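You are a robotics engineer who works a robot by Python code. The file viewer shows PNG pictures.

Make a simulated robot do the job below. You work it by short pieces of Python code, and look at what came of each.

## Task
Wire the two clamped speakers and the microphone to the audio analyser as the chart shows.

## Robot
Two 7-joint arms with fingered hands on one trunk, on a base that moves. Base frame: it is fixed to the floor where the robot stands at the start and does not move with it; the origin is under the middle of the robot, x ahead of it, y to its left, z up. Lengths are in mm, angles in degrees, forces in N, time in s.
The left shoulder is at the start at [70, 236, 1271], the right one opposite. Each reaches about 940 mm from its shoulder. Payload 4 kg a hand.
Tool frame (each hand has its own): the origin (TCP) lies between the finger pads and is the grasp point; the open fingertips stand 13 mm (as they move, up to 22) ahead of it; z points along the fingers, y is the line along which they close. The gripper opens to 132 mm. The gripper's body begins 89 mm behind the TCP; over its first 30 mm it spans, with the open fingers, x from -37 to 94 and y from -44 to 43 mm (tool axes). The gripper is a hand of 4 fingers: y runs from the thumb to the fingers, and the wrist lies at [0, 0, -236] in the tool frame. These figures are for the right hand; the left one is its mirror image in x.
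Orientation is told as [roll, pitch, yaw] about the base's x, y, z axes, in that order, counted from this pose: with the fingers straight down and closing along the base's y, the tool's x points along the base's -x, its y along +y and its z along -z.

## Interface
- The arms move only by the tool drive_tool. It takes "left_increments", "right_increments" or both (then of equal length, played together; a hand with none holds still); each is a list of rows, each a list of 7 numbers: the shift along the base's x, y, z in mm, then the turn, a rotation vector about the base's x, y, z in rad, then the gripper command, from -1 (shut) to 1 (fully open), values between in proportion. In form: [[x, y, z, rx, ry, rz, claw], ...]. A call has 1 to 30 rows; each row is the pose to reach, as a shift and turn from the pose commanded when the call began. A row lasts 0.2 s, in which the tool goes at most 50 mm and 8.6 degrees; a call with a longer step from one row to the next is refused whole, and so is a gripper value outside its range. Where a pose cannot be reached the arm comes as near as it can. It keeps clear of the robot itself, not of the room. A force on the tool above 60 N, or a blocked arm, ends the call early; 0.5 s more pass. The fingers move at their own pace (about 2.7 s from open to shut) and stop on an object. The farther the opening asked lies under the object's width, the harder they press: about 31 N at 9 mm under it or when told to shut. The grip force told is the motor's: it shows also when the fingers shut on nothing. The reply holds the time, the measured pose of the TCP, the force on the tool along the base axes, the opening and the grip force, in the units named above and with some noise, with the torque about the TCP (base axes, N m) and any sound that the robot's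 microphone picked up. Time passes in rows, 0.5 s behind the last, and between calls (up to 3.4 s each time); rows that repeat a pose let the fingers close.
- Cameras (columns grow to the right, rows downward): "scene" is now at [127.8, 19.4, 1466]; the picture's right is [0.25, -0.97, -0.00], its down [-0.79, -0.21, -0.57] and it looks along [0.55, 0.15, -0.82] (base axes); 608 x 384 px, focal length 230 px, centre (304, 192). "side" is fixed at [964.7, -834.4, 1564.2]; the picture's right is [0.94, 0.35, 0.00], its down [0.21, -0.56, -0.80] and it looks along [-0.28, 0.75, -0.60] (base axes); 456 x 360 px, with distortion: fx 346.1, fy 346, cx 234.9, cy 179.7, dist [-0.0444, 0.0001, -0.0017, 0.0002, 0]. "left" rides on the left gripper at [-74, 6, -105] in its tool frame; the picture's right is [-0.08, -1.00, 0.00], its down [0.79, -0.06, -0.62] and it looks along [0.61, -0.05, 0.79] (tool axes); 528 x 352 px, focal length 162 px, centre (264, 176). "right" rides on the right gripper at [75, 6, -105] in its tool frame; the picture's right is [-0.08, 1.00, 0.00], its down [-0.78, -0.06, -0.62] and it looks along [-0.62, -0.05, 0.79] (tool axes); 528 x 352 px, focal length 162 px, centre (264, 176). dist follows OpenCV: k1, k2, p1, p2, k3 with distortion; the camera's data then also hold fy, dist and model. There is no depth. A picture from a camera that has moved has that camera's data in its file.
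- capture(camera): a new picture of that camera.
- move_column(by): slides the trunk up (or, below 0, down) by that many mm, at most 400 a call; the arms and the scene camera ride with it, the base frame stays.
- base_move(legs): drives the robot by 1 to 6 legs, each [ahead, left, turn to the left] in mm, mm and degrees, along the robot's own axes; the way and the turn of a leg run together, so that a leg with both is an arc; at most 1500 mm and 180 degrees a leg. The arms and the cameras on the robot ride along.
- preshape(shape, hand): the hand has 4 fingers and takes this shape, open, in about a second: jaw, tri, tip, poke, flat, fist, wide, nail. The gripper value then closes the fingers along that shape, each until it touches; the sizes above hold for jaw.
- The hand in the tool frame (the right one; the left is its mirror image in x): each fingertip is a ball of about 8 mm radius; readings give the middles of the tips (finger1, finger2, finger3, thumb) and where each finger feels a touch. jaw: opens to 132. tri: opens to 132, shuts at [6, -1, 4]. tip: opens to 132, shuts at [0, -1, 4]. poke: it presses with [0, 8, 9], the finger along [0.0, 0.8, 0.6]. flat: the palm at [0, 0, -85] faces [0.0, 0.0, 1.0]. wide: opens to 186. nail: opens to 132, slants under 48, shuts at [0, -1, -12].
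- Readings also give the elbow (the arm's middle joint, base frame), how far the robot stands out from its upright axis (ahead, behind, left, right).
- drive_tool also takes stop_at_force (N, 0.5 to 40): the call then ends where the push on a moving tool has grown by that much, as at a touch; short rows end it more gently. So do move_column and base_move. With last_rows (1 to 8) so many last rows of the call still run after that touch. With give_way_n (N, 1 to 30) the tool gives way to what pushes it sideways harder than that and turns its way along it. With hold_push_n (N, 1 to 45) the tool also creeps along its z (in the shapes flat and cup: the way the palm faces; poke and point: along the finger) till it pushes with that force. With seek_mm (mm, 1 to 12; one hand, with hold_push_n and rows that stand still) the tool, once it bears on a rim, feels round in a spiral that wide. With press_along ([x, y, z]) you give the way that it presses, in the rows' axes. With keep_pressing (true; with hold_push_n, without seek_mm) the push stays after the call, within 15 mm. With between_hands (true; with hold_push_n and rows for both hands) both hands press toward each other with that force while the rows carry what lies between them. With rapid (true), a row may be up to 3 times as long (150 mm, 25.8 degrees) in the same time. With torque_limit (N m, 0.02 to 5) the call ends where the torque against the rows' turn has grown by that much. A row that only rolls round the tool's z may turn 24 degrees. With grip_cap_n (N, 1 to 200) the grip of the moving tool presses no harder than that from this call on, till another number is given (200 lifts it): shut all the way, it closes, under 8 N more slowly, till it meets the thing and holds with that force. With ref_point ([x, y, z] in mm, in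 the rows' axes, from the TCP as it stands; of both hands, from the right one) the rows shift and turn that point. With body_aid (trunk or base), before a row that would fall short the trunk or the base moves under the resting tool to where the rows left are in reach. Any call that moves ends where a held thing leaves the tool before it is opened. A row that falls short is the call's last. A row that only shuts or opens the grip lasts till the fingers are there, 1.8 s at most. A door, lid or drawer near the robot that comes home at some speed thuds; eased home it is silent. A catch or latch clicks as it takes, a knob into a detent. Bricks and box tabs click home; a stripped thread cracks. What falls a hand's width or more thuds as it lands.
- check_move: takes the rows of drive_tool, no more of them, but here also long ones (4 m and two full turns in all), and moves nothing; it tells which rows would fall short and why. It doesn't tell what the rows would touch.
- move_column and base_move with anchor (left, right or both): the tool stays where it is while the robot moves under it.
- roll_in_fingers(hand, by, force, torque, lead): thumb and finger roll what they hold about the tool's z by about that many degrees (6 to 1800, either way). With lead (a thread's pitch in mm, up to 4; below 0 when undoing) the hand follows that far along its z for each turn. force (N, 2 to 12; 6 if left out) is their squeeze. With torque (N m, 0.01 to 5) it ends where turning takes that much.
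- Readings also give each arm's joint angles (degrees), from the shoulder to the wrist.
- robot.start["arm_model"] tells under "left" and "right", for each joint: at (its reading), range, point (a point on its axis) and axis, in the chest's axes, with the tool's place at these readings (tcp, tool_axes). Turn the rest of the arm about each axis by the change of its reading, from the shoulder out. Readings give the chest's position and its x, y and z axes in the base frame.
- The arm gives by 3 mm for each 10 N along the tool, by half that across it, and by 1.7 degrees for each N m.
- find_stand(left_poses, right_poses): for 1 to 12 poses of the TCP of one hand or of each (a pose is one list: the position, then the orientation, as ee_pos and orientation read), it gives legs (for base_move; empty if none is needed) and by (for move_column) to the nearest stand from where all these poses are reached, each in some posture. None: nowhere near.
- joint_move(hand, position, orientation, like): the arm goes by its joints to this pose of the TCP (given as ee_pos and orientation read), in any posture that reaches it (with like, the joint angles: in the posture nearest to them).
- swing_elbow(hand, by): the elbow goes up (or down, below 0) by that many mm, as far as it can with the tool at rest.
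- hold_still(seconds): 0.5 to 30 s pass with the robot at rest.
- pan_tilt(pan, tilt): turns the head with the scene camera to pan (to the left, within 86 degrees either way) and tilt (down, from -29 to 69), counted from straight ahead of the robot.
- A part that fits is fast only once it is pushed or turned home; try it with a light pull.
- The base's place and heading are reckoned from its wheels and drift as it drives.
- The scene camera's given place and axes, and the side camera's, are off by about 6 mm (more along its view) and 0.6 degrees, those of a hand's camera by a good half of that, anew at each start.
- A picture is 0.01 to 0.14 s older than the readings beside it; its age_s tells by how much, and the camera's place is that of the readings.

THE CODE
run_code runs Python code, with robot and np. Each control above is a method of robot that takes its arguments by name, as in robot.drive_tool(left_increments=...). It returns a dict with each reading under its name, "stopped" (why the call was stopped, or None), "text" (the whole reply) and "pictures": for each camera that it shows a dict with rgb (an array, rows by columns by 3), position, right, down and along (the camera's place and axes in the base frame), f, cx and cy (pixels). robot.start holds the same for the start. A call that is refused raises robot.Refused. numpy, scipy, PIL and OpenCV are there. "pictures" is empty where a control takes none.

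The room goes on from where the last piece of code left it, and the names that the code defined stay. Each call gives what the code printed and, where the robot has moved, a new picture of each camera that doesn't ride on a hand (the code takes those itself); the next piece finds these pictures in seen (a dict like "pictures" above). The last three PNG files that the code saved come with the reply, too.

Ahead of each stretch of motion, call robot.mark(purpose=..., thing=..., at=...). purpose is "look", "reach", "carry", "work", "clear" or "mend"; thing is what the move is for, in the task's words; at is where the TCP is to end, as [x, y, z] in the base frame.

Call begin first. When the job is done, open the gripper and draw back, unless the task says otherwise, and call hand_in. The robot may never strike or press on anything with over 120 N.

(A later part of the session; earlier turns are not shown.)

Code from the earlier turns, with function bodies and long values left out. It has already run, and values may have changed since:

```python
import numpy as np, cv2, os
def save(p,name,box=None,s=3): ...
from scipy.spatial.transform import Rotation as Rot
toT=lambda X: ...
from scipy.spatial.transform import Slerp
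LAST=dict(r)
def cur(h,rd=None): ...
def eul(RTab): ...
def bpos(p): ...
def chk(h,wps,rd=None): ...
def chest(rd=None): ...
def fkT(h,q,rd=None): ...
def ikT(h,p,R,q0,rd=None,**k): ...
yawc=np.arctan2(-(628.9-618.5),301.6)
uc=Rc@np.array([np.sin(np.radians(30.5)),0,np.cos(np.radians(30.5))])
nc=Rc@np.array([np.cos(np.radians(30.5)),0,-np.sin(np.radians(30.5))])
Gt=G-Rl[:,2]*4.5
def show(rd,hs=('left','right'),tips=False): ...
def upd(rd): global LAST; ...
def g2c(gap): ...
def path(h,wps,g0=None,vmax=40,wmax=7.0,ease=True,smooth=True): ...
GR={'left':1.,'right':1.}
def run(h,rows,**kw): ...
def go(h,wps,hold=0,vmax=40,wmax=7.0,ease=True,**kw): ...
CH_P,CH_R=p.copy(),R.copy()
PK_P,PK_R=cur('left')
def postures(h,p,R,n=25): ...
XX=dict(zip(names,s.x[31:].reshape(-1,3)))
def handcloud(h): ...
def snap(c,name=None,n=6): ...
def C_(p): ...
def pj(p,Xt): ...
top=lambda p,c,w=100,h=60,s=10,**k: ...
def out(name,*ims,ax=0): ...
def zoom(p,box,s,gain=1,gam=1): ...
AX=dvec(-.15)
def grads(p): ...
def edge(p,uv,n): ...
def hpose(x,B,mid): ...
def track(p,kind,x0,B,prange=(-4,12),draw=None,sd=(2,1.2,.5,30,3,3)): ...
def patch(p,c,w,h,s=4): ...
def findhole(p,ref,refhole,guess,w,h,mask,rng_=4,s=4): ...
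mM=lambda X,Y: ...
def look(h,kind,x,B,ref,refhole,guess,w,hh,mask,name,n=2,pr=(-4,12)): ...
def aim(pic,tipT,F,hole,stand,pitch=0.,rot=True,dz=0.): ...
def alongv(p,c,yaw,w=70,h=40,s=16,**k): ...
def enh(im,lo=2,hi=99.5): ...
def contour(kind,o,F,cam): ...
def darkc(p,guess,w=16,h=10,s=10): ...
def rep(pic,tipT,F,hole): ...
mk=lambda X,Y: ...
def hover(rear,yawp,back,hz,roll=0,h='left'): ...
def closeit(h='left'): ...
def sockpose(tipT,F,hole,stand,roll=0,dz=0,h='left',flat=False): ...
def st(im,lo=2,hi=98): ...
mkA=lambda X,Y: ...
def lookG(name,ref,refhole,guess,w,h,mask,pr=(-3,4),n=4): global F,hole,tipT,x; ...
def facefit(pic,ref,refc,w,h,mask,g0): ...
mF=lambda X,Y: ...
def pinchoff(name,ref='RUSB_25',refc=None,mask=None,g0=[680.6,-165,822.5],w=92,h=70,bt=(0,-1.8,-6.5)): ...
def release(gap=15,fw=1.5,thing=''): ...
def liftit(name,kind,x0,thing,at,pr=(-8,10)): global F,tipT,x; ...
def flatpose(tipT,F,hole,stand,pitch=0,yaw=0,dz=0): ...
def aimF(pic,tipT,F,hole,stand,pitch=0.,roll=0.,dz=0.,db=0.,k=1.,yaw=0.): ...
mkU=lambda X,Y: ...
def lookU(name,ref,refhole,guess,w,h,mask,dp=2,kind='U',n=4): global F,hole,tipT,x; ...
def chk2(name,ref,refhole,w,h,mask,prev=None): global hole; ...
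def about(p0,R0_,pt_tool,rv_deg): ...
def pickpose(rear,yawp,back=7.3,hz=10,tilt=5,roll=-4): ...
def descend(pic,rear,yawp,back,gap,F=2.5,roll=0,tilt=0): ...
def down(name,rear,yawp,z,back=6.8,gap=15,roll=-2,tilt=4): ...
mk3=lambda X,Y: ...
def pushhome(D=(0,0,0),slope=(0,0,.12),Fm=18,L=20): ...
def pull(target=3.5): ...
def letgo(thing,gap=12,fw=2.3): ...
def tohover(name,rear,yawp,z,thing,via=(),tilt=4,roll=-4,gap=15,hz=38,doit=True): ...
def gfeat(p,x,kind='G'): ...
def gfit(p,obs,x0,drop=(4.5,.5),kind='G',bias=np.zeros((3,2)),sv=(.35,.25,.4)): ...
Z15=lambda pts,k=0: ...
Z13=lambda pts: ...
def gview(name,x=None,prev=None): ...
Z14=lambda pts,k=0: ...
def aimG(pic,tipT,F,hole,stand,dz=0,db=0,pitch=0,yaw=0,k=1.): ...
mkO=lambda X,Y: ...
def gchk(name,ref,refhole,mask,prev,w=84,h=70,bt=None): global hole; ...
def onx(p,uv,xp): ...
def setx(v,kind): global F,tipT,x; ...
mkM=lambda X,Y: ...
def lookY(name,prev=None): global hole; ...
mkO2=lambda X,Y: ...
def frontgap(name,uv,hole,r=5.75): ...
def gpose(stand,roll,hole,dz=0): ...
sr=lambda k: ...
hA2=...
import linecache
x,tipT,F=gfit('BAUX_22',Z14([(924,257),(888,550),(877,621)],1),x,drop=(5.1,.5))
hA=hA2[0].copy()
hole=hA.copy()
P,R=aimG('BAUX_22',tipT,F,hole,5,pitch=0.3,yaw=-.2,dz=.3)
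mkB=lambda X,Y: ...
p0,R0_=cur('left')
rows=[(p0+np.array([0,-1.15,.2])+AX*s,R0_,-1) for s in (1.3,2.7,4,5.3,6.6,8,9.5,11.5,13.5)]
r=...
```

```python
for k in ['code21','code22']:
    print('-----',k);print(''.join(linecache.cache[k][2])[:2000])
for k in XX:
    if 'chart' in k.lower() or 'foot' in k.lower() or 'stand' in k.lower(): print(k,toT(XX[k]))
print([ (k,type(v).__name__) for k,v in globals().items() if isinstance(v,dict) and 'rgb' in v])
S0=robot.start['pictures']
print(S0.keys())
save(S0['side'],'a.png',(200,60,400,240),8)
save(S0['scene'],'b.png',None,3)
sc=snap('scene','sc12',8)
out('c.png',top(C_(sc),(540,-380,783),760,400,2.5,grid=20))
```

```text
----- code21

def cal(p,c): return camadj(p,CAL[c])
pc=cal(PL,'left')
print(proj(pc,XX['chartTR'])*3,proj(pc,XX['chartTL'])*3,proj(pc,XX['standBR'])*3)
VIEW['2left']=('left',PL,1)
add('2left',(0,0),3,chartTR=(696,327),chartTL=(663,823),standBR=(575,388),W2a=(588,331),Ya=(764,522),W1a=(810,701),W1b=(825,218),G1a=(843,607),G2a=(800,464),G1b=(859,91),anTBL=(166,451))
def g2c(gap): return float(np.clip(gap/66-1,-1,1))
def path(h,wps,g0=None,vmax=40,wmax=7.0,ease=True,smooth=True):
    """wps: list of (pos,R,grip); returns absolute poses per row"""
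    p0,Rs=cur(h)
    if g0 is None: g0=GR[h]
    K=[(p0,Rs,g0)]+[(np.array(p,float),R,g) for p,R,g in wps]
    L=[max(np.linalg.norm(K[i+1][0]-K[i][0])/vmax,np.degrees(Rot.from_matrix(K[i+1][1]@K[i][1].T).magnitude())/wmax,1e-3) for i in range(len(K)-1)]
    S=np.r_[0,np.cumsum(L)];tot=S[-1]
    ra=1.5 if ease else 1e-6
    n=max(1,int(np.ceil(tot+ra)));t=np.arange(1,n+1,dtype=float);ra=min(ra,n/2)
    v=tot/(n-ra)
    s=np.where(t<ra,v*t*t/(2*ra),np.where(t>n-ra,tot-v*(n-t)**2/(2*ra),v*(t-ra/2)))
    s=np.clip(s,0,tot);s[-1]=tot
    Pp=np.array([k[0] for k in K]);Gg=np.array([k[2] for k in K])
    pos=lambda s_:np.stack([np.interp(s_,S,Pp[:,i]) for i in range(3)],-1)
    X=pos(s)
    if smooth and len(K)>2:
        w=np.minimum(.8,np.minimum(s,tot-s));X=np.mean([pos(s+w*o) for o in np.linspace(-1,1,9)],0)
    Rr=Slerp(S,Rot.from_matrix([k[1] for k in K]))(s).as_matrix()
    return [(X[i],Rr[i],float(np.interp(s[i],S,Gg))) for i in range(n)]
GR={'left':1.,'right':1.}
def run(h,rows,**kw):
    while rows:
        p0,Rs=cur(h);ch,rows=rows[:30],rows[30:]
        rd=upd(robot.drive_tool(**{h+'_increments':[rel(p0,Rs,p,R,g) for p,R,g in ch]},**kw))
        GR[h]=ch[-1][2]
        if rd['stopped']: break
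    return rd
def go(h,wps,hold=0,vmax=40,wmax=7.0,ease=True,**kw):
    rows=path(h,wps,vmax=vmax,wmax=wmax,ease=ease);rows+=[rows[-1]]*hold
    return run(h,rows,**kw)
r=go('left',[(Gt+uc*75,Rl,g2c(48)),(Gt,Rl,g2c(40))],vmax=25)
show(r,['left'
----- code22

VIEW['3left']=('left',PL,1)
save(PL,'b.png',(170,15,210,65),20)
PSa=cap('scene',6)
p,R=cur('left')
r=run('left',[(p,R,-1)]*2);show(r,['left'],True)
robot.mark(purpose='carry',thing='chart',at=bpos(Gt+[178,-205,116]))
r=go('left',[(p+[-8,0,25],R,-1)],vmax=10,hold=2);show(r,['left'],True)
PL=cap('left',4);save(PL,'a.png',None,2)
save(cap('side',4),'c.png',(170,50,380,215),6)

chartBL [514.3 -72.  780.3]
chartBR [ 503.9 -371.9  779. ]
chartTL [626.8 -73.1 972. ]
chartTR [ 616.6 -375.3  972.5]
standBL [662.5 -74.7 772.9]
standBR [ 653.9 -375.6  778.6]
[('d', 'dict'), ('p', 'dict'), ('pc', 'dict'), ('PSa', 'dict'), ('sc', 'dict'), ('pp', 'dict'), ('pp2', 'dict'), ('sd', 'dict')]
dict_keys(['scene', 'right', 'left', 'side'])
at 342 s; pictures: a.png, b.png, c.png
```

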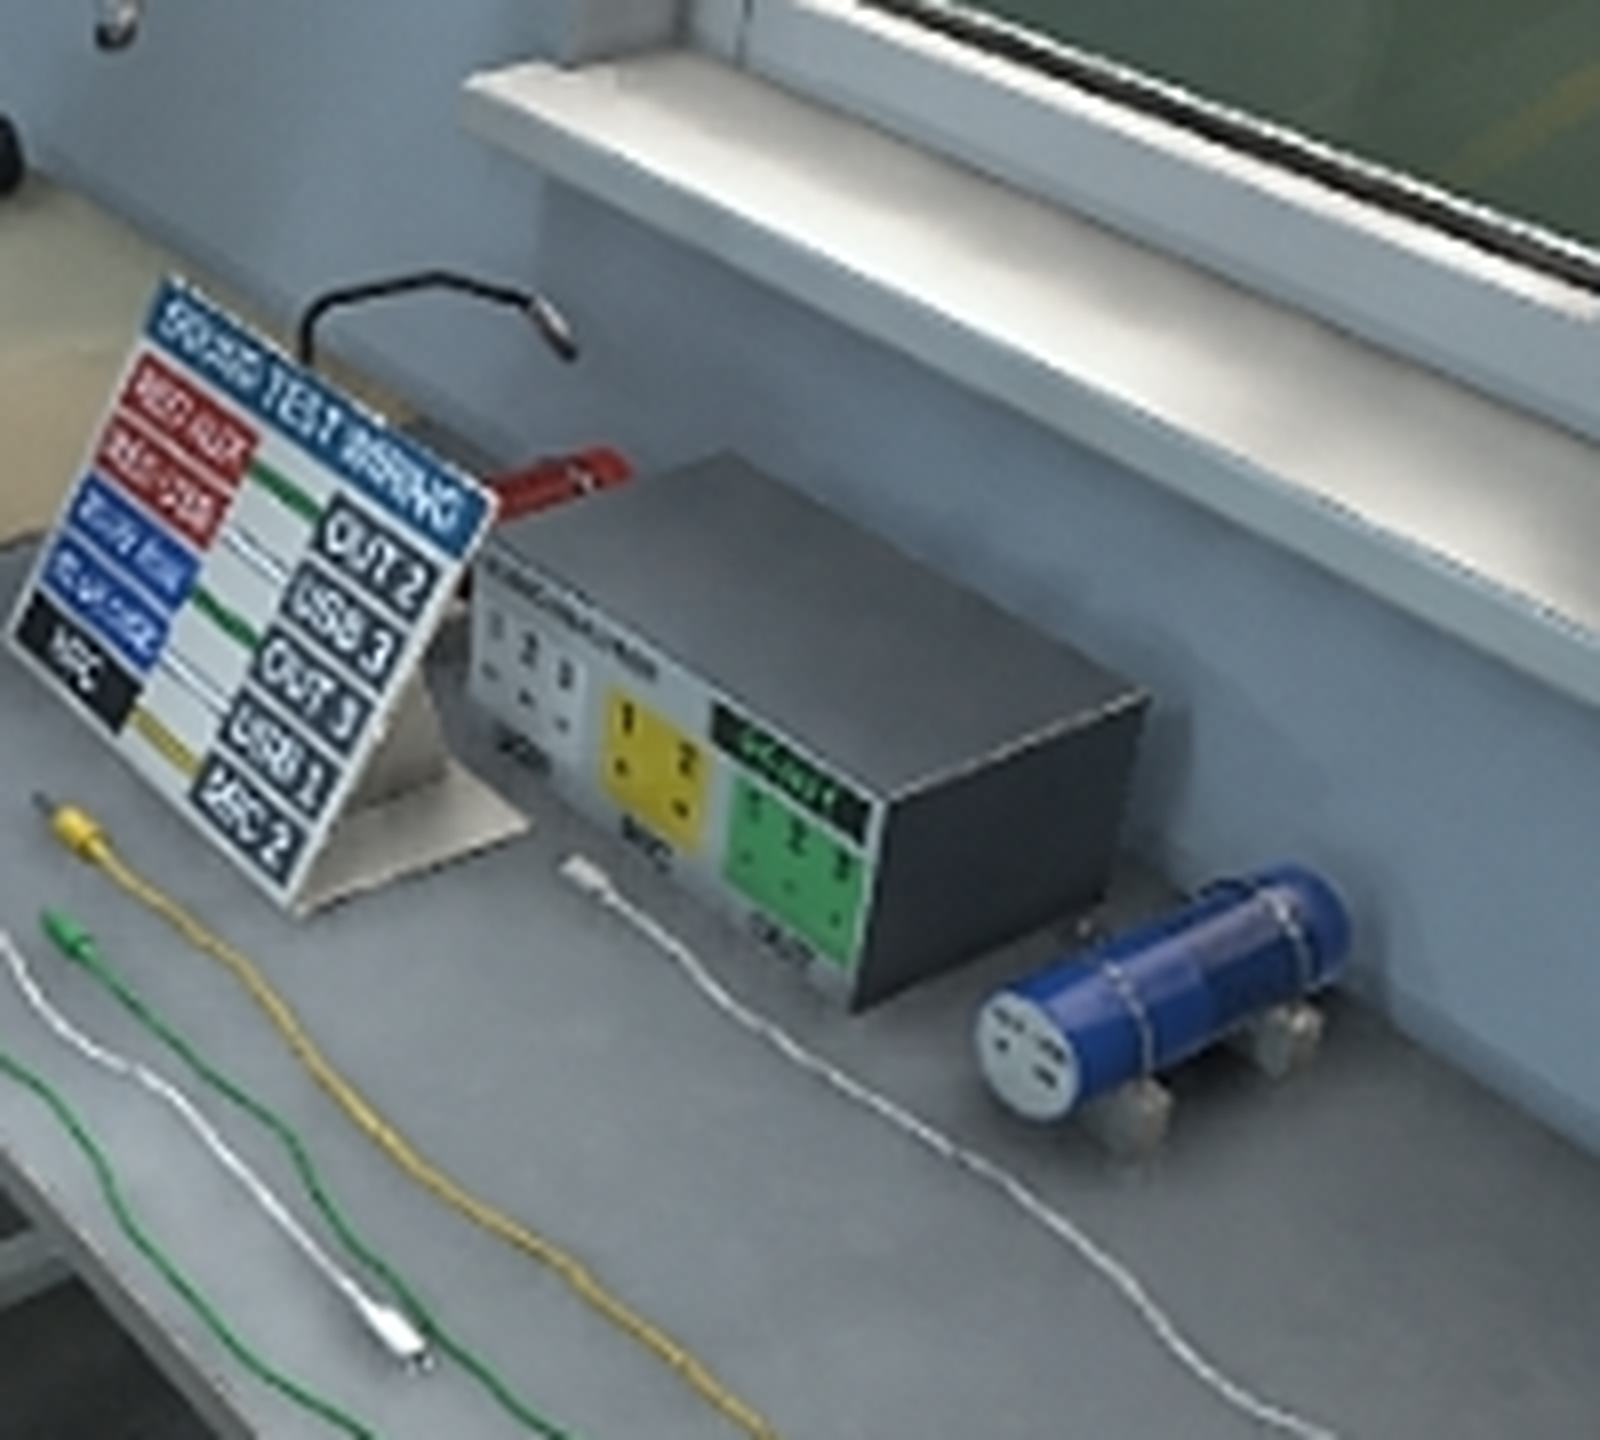

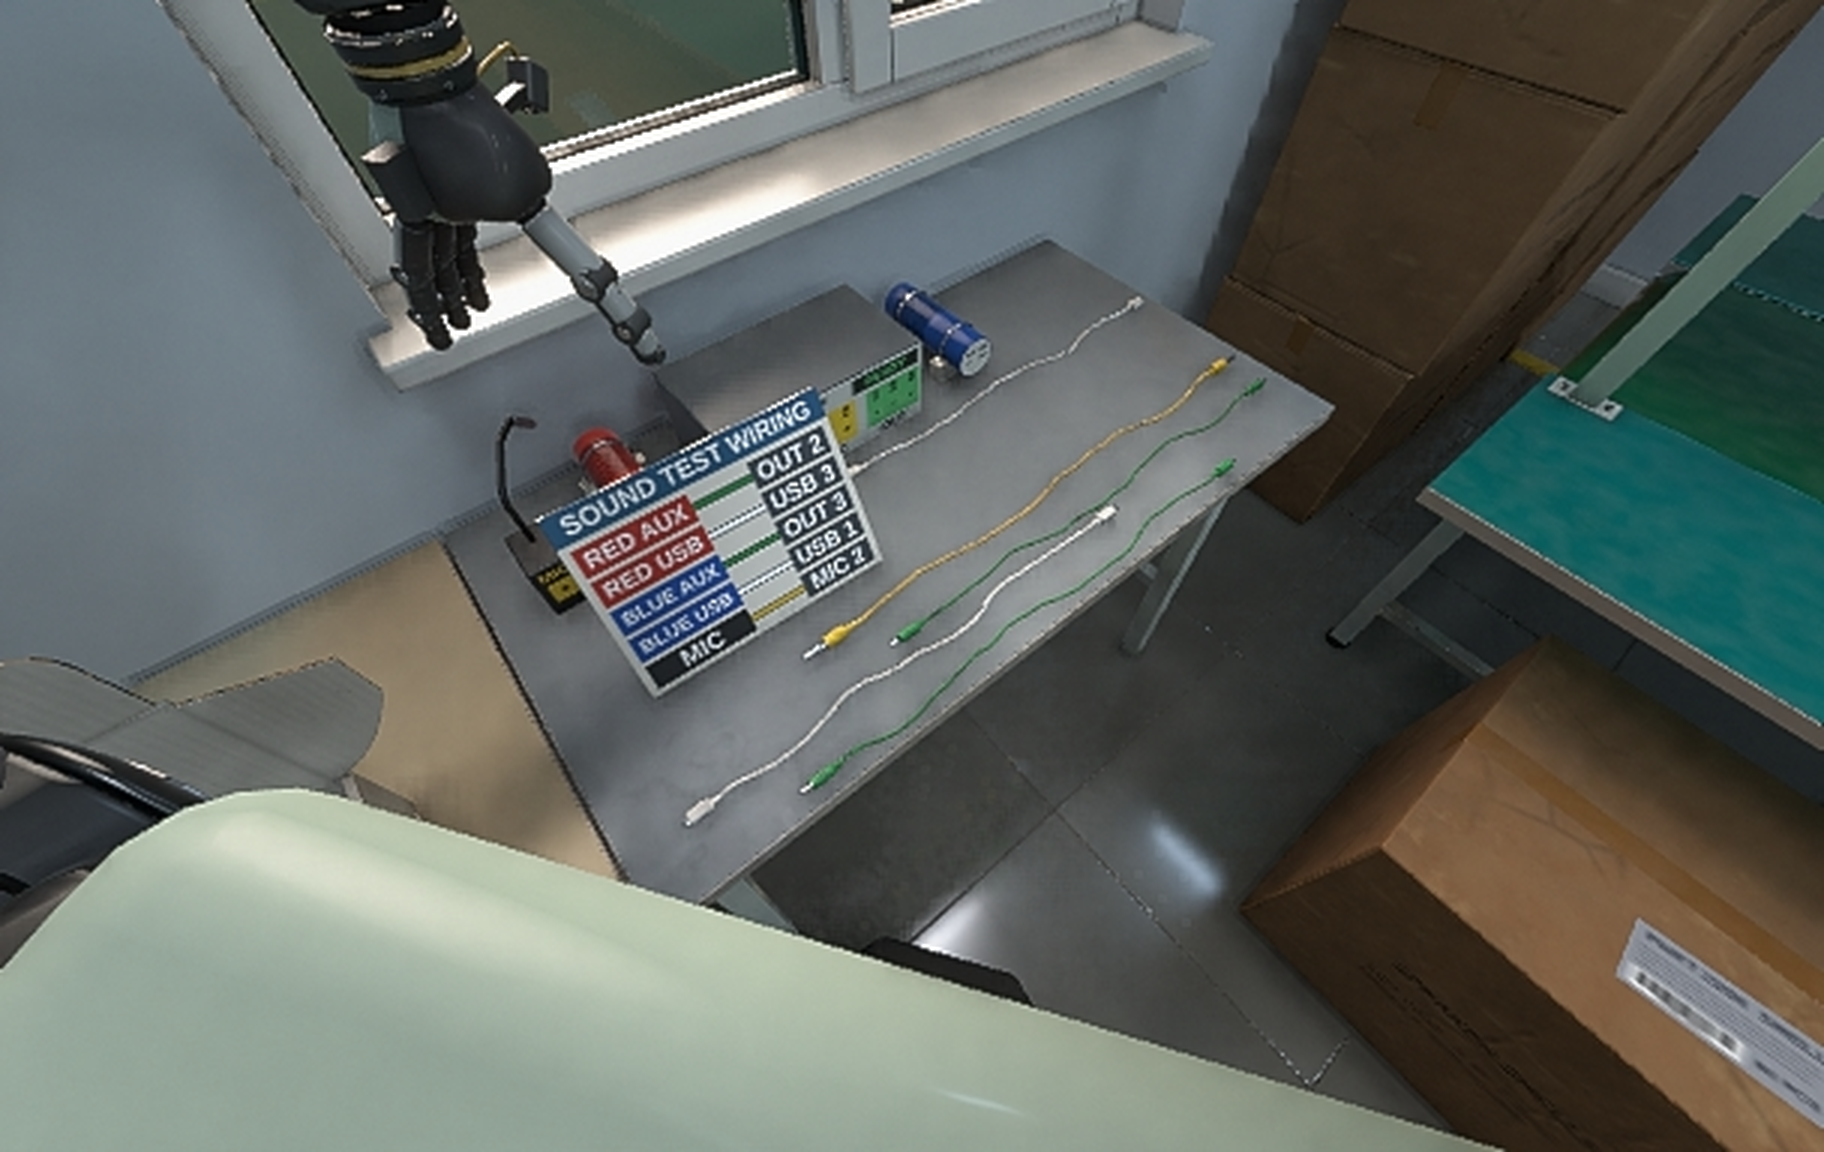

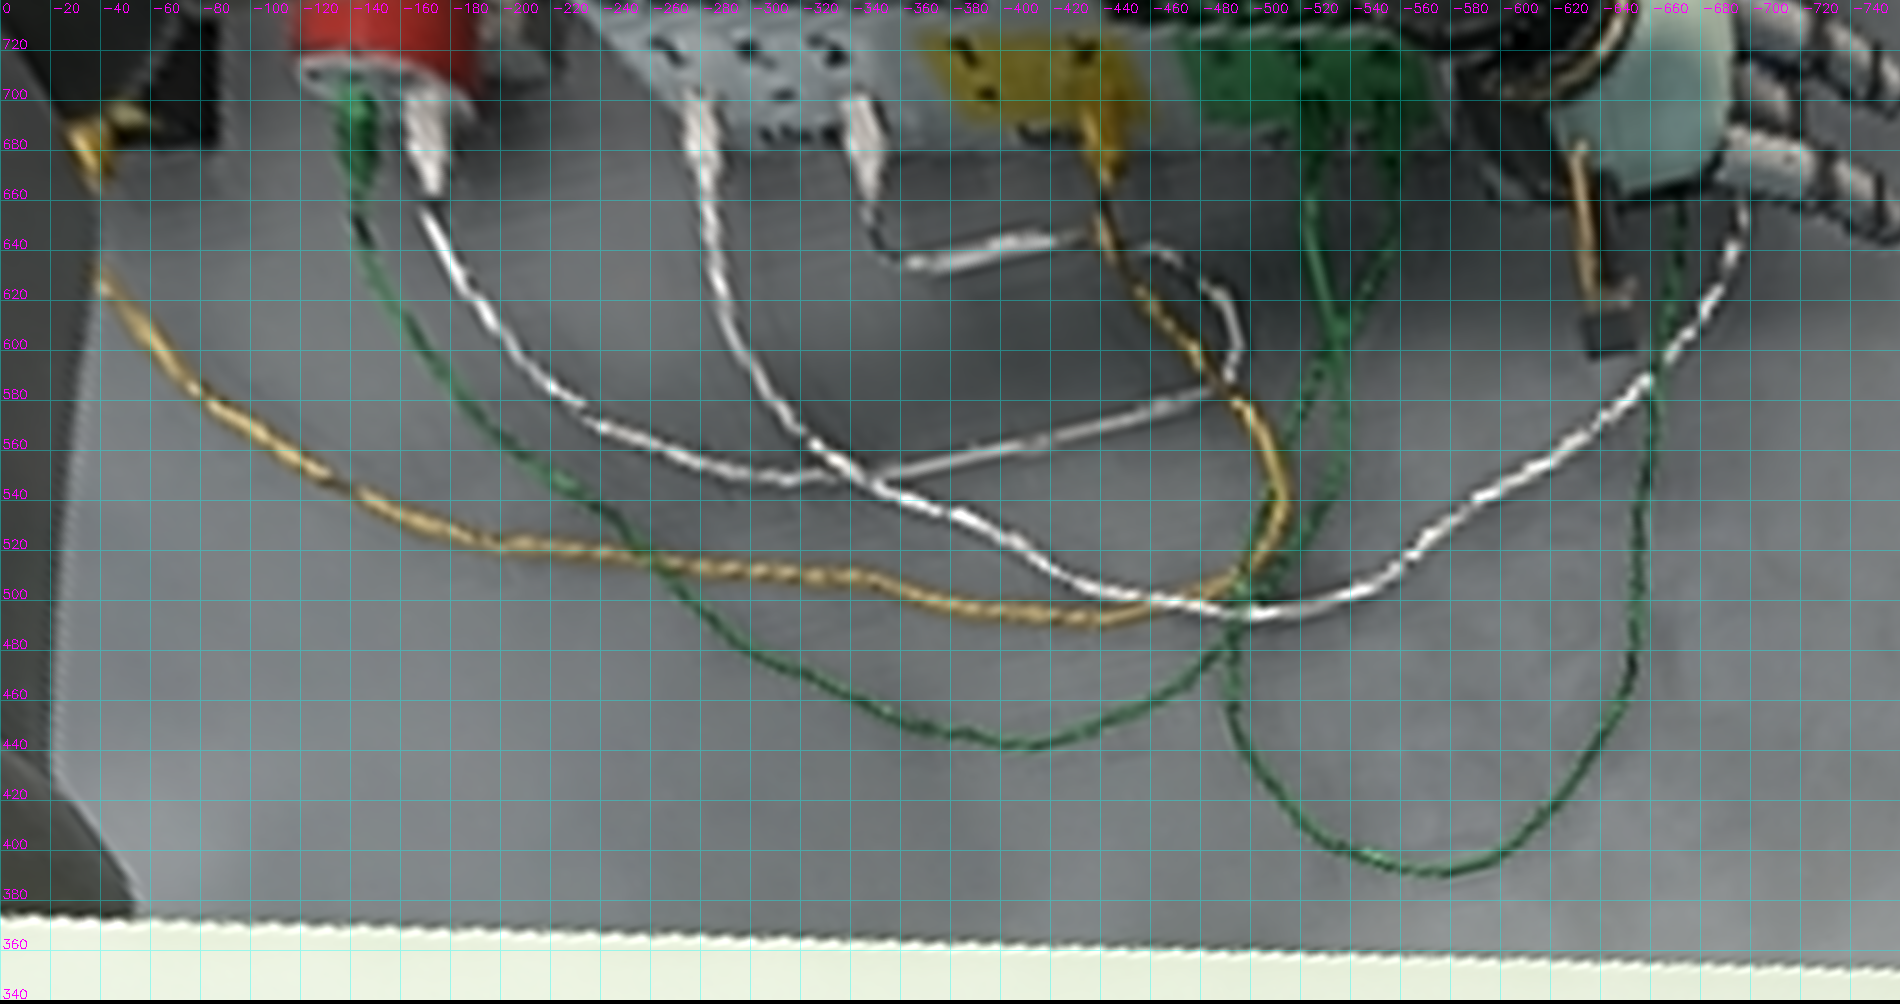

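```python
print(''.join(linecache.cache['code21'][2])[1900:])
print('CH',CH_P,CH_R.round(3).tolist());print('PK',PK_P,PK_R.round(3).tolist());print('uc',uc,'nc',nc,'yawc',np.degrees(yawc),'Gt',Gt)
print('chest',chest()[0],'shoulder',fkT('left',np.array(LAST['left_joint angles']))[2][:2])
u0=np.array([np.sin(np.radians(30.5)),0,np.cos(np.radians(30.5))])
for nm,p,R in(('park',PK_P,PK_R),('parkpre',PK_P+[22,40,60],PK_R),('home',CH_P+[-35,0,6],PK_R),('homeup',CH_P+[-35,0,150],PK_R)):
    print(nm,[(round(m),q.round().astype(int).tolist()) for m,q in postures('left',p,R,25)[:4]])
print(robot.find_stand(left_poses=[bpos(p)+eul(R) for p,R in((PK_P,PK_R),(PK_P+[22,40,60],PK_R),(CH_P+[-35,0,6],PK_R),(CH_P+[-35,0,150],PK_R))])['text'])
```

```text
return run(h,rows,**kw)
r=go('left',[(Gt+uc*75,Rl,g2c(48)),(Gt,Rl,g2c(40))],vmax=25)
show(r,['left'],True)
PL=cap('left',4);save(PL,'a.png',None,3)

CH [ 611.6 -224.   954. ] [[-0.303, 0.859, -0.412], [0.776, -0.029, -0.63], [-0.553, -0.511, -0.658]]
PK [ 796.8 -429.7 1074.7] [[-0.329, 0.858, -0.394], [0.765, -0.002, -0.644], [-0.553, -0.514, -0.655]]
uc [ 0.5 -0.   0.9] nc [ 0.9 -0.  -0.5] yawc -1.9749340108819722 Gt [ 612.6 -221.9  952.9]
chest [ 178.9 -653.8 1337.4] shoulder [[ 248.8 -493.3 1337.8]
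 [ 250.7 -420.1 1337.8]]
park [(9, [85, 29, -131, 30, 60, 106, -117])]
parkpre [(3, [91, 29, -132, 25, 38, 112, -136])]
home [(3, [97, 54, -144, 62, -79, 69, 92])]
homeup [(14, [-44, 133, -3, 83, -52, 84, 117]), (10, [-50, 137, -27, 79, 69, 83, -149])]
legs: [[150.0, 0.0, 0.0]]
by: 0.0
at 342 s; pictures: scene, side
```

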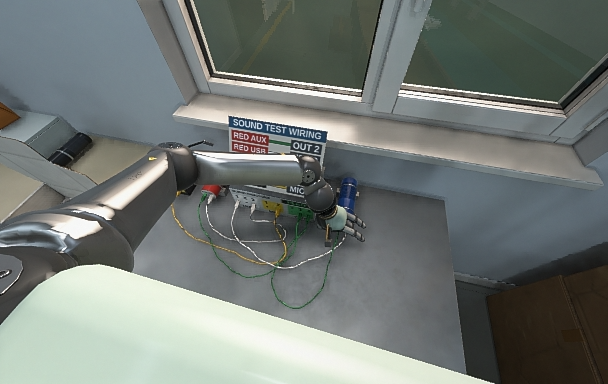

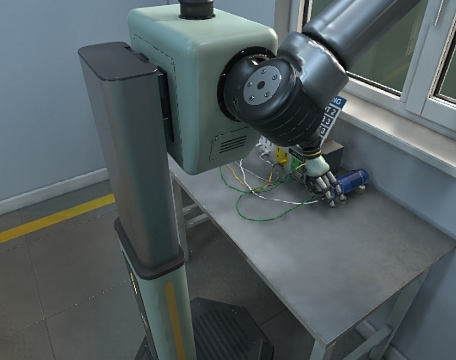

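```python
c0,C0=chest()
def evalst(db,dz,da=0,h='left',R=PK_R,q0=(73,46,-102,83,-60,40,138)):
    off=np.array([da,db,dz],float);q=np.array(q0,float);res=[]
    for p in (np.array([650,-330,1150.]),PK_P+[-60,20,90],PK_P+[22,40,55],PK_P,PK_P+[0,0,30],PK_P+[-190,40,30],CH_P+[-35,0,120],CH_P+[-35,0,5],CH_P+[-10,40,75]):
        q,e,m=ikT(h,p-off,R,q,it=25,k=.5);res.append((e,m,q.copy()))
    return max(r[0] for r in res),min(r[1] for r in res),res
for db in (0,100,170,230,280,330):
    for dz in (0,60,110):
        e,m,res=evalst(db,dz);print(db,dz,round(e,1),round(m,1),res[3][2].round().astype(int).tolist(),res[7][2].round().astype(int).tolist())
```

```text
0 0 291.7 0.0 [101, 22, -147, 42, -44, 94, 144] [96, 54, -144, 62, -79, 69, 92]
0 60 198.7 0.0 [92, 20, -146, 35, -41, 93, 144] [85, 50, -140, 53, -73, 72, 93]
0 110 130.3 0.0 [84, 18, -145, 26, -34, 94, 148] [76, 45, -141, 45, -65, 76, 95]
100 0 0.0 1.9 [99, 16, -134, 42, -59, 85, 140] [90, 63, -118, 83, -73, 52, 117]
100 60 0.0 3.2 [91, 14, -135, 36, -55, 85, 140] [79, 59, -115, 75, -70, 51, 114]
100 110 0.0 3.6 [85, 11, -136, 29, -48, 86, 143] [72, 54, -113, 66, -68, 51, 110]
170 0 0.0 7.8 [96, 10, -126, 39, -64, 80, 141] [82, 63, -106, 92, -69, 45, 131]
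170 60 0.0 9.5 [90, 8, -128, 33, -59, 80, 141] [73, 59, -104, 84, -66, 43, 126]
170 110 0.0 9.1 [84, 6, -131, 27, -51, 82, 145] [66, 54, -102, 76, -65, 43, 121]
230 0 0.0 2.1 [94, 4, -122, 34, -64, 77, 145] [75, 60, -97, 97, -66, 39, 140]
230 60 0.0 8.0 [88, 2, -125, 29, -58, 78, 146] [68, 56, -95, 89, -64, 37, 134]
230 110 0.0 12.6 [82, 0, -129, 23, -48, 80, 151] [62, 52, -95, 81, -63, 36, 129]
280 0 5.1 0.0 [93, -2, -122, 29, -62, 78, 150] [70, 56, -89, 100, -65, 35, 147]
280 60 0.0 4.8 [87, -4, -125, 25, -53, 78, 153] [63, 52, -89, 92, -64, 32, 140]
280 110 0.0 10.5 [81, -5, -129, 20, -41, 80, 160] [58, 48, -89, 84, -63, 31, 134]
330 0 13.5 0.0 [92, -8, -123, 24, -54, 79, 159] [65, 51, -83, 101, -66, 30, 152]
330 60 0.0 2.7 [85, -10, -127, 20, -44, 79, 164] [60, 47, -84, 93, -64, 27, 145]
330 110 13.2 0.0 [78, -12, -133, 12, -28, 82, 172] [55, 44, -84, 85, -63, 26, 139]
at 342 s; pictures: none, as the robot has not moved
```

```python
p0,R0_=cur('left');up=-R0_[:,2]
S_=Slerp([0,1],Rot.from_matrix([R0_,PK_R]));sr=lambda k:S_([k]).as_matrix()[0]
g=g2c(12)
wps=[(p0+up*32+[-6,0,0],R0_,g),(p0+up*55+[-50,0,12],sr(.04),g),(np.array([575,-620,980.]),sr(.3),g2c(50)),(np.array([570,-600,1060.]),sr(.55),g2c(80))]
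rows=path('left',wps,g0=g,vmax=38)
q=np.array(LAST['left_joint angles'])
for i,(p,R,_) in enumerate(rows):
    q,e,m=ikT('left',p,R,q,it=8,k=0);H=handcloud('left')@R.T+p
    # distance in front of the parked chart's face
    dch=((np.array([809,0,1093.])-H)@np.array([.862,0,-.508]))[H[:,2]>880]
    if i%2==0 or i==len(rows)-1: print(p,q.round(),round(e,1),round(m,1),'elbow',fkT('left',q)[2][3],'maxa',H[:,0].max().round(),'chart',dch.min().round() if len(dch) else None)
t=chk('left',[(p,R) for p,R,_ in rows]);print(t.split('\nleft fingertips')[0])
```

```text
[ 648.2 -666.4  828.4] [ 61.  27. -90.  95. -58. -24.  60.] 0.0 26.3 elbow [ 537.3 -300.1 1179.4] maxa 680.0 chart 11.0
[ 604.8 -653.1  877.8] [ 63.  31. -87. 109. -66. -24.  75.] 0.0 17.7 elbow [ 534.9 -276.5 1195.5] maxa 644.0 chart 54.0
[ 586.8 -638.2  925.2] [ 66.  33. -82. 114. -75. -16.  92.] 0.0 9.1 elbow [ 538.6 -265.5 1216. ] maxa 648.0 chart 70.0
[ 576.9 -622.5  972.9] [ 69.  35. -77. 116. -81.  -5. 107.] 0.0 3.5 elbow [ 539.1 -251.9 1237. ] maxa 662.0 chart 80.0
[ 572.8 -611.3 1014.7] [ 72.  37. -72. 116. -84.   6. 119.] 0.0 0.1 elbow [ 537.4 -240.5 1253.2] maxa 681.0 chart 84.0
[ 570.4 -601.7 1053.3] [ 75.  40. -71. 115. -84.  16. 130.] 0.9 0.0 elbow [ 533.6 -226.5 1273.9] maxa 694.0 chart 90.0
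[ 570. -600. 1060.] [ 76.  41. -71. 115. -84.  17. 132.] 0.4 0.0 elbow [ 532.6 -223.8 1277.4] maxa 696.0 chart 92.0
every row is in reach
at 342 s; pictures: scene, side
```

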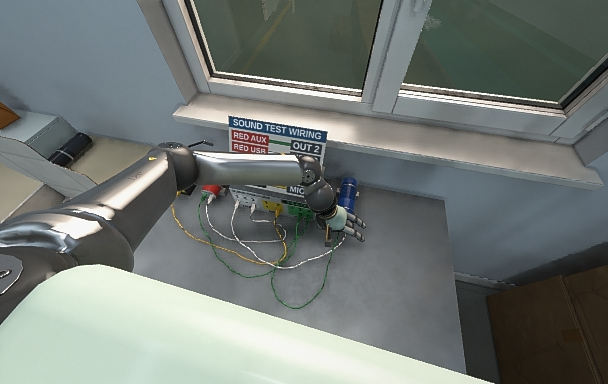

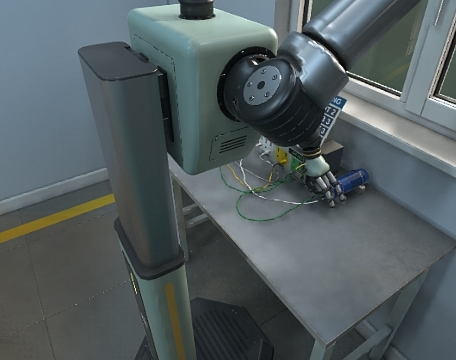

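```python
ok=letgo('green plug at blue speaker AUX');print(ok)
if ok:
    p0,R0_=cur('left')
    wps=[(p0+[-10,5,32],R0_,g),(p0+[-55,12,62],sr(.04),g),(np.array([585,-620,975.]),sr(.3),g2c(50)),(np.array([590,-590,1040.]),sr(.55),g2c(80))]
    robot.mark(purpose='reach',thing='chart',at=bpos(PK_P))
    r=go('left',wps,vmax=38);show(r,['left'],True)
    if not r['stopped']:
        r=upd(robot.preshape(shape='jaw',hand='left'));GR['left']=1.;show(r,['left'],True)
        r=upd(robot.base_move(legs=[[0,190,0]]));show(r);print(chest()[0],[l for l in r['text'].split('\n') if l.startswith('robot x')])
        sc=snap('scene','sc13',8);sd=snap('side','sd13',8);pl=snap('left','L13',4)
        CN={k:CH_R.T@(toT(XX[k])-CH_P) for k in ['chartBL','chartBR','chartTL','chartTR','standBL','standBR']}
        def ovl(p,P,R,box,s):
            im=np.ascontiguousarray(zoom(p,box,s,gam=.8))
            for k,v in CN.items():
                u=(pj(C_(p),P+R@v)-np.array(box[:2]))*s;cv2.drawMarker(im,tuple(u.astype(int).tolist()),(255,0,255),0,18,1)
            return im
        out('a.png',ovl(sc,PK_P,PK_R,(200,90,420,290),7));out('b.png',ovl(sd,PK_P,PK_R,(200,60,400,240),7));out('c.png',ovl(pl,PK_P,PK_R,(0,0,528,352),3))
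```

```text
left t 343.0 pos [ 651.1 -670.4  817.3] F [ 0.8  1.3 -0.4] M [0.01, -0.02, 0.03] gap 10.2 ff 0.0 q [60, 26, -90, 94, -56, -24, 59]
  tips [[-23.2, 98.7, -8.8], [0.3, 14.1, -10.6], [22.7, 98.6, -9.6], [0.0, -15.7, -11.7]]
  >> None | left joints allow a turn about the tool's z of: [260.0, -140.0]
True
left t 345.9 pos [ 591.3 -587.3 1041.1] F [-0.9 -0.7 -0.4] M [0.02, 0.0, -0.05] gap 54.2 ff 0.1 q [89, 43, -91, 112, -71, 22, 129]
  tips [[-23.3, 100.5, -11.1], [-0.1, 37.5, -5.0], [23.2, 101.7, -12.7], [0.1, -36.3, -6.5]]
  >> None | left joints allow a turn about the tool's z of: [310.0, -40.0]
left t 346.8 pos [ 589.3 -587.5 1040.6] F [ 0.2 -1.1 -0.5] M [-0.01, -0.06, -0.01] gap 131.0 ff 0.0 q [89, 43, -91, 113, -71, 22, 129]
  tips [[-23.5, 75.1, 6.9], [0.0, 72.1, 4.6], [22.5, 74.8, 5.3], [0.3, -73.2, 3.2]]
left t 348.9 pos [ 594.1 -397.3 1041.9] F [-0.3  0.5 -0.4] M [-0.02, 0.01, 0.0] gap 132.2 ff 0.1 q [88, 43, -91, 113, -70, 22, 129]
right t 348.9 pos [ 691.1 -998.4 1252.2] F [-0.6  0.6  0.1] M [-0.03, 0.01, 0.02] gap 131.8 ff 0.0 q [137, 5, 120, 77, 68, 53, 100]
[ 182.8 -462.1 1336. ] ['robot x, y, heading: [472.7, -137.4, 51.3]']
at 349 s; pictures: scene, side, a.png, b.png, c.png
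```

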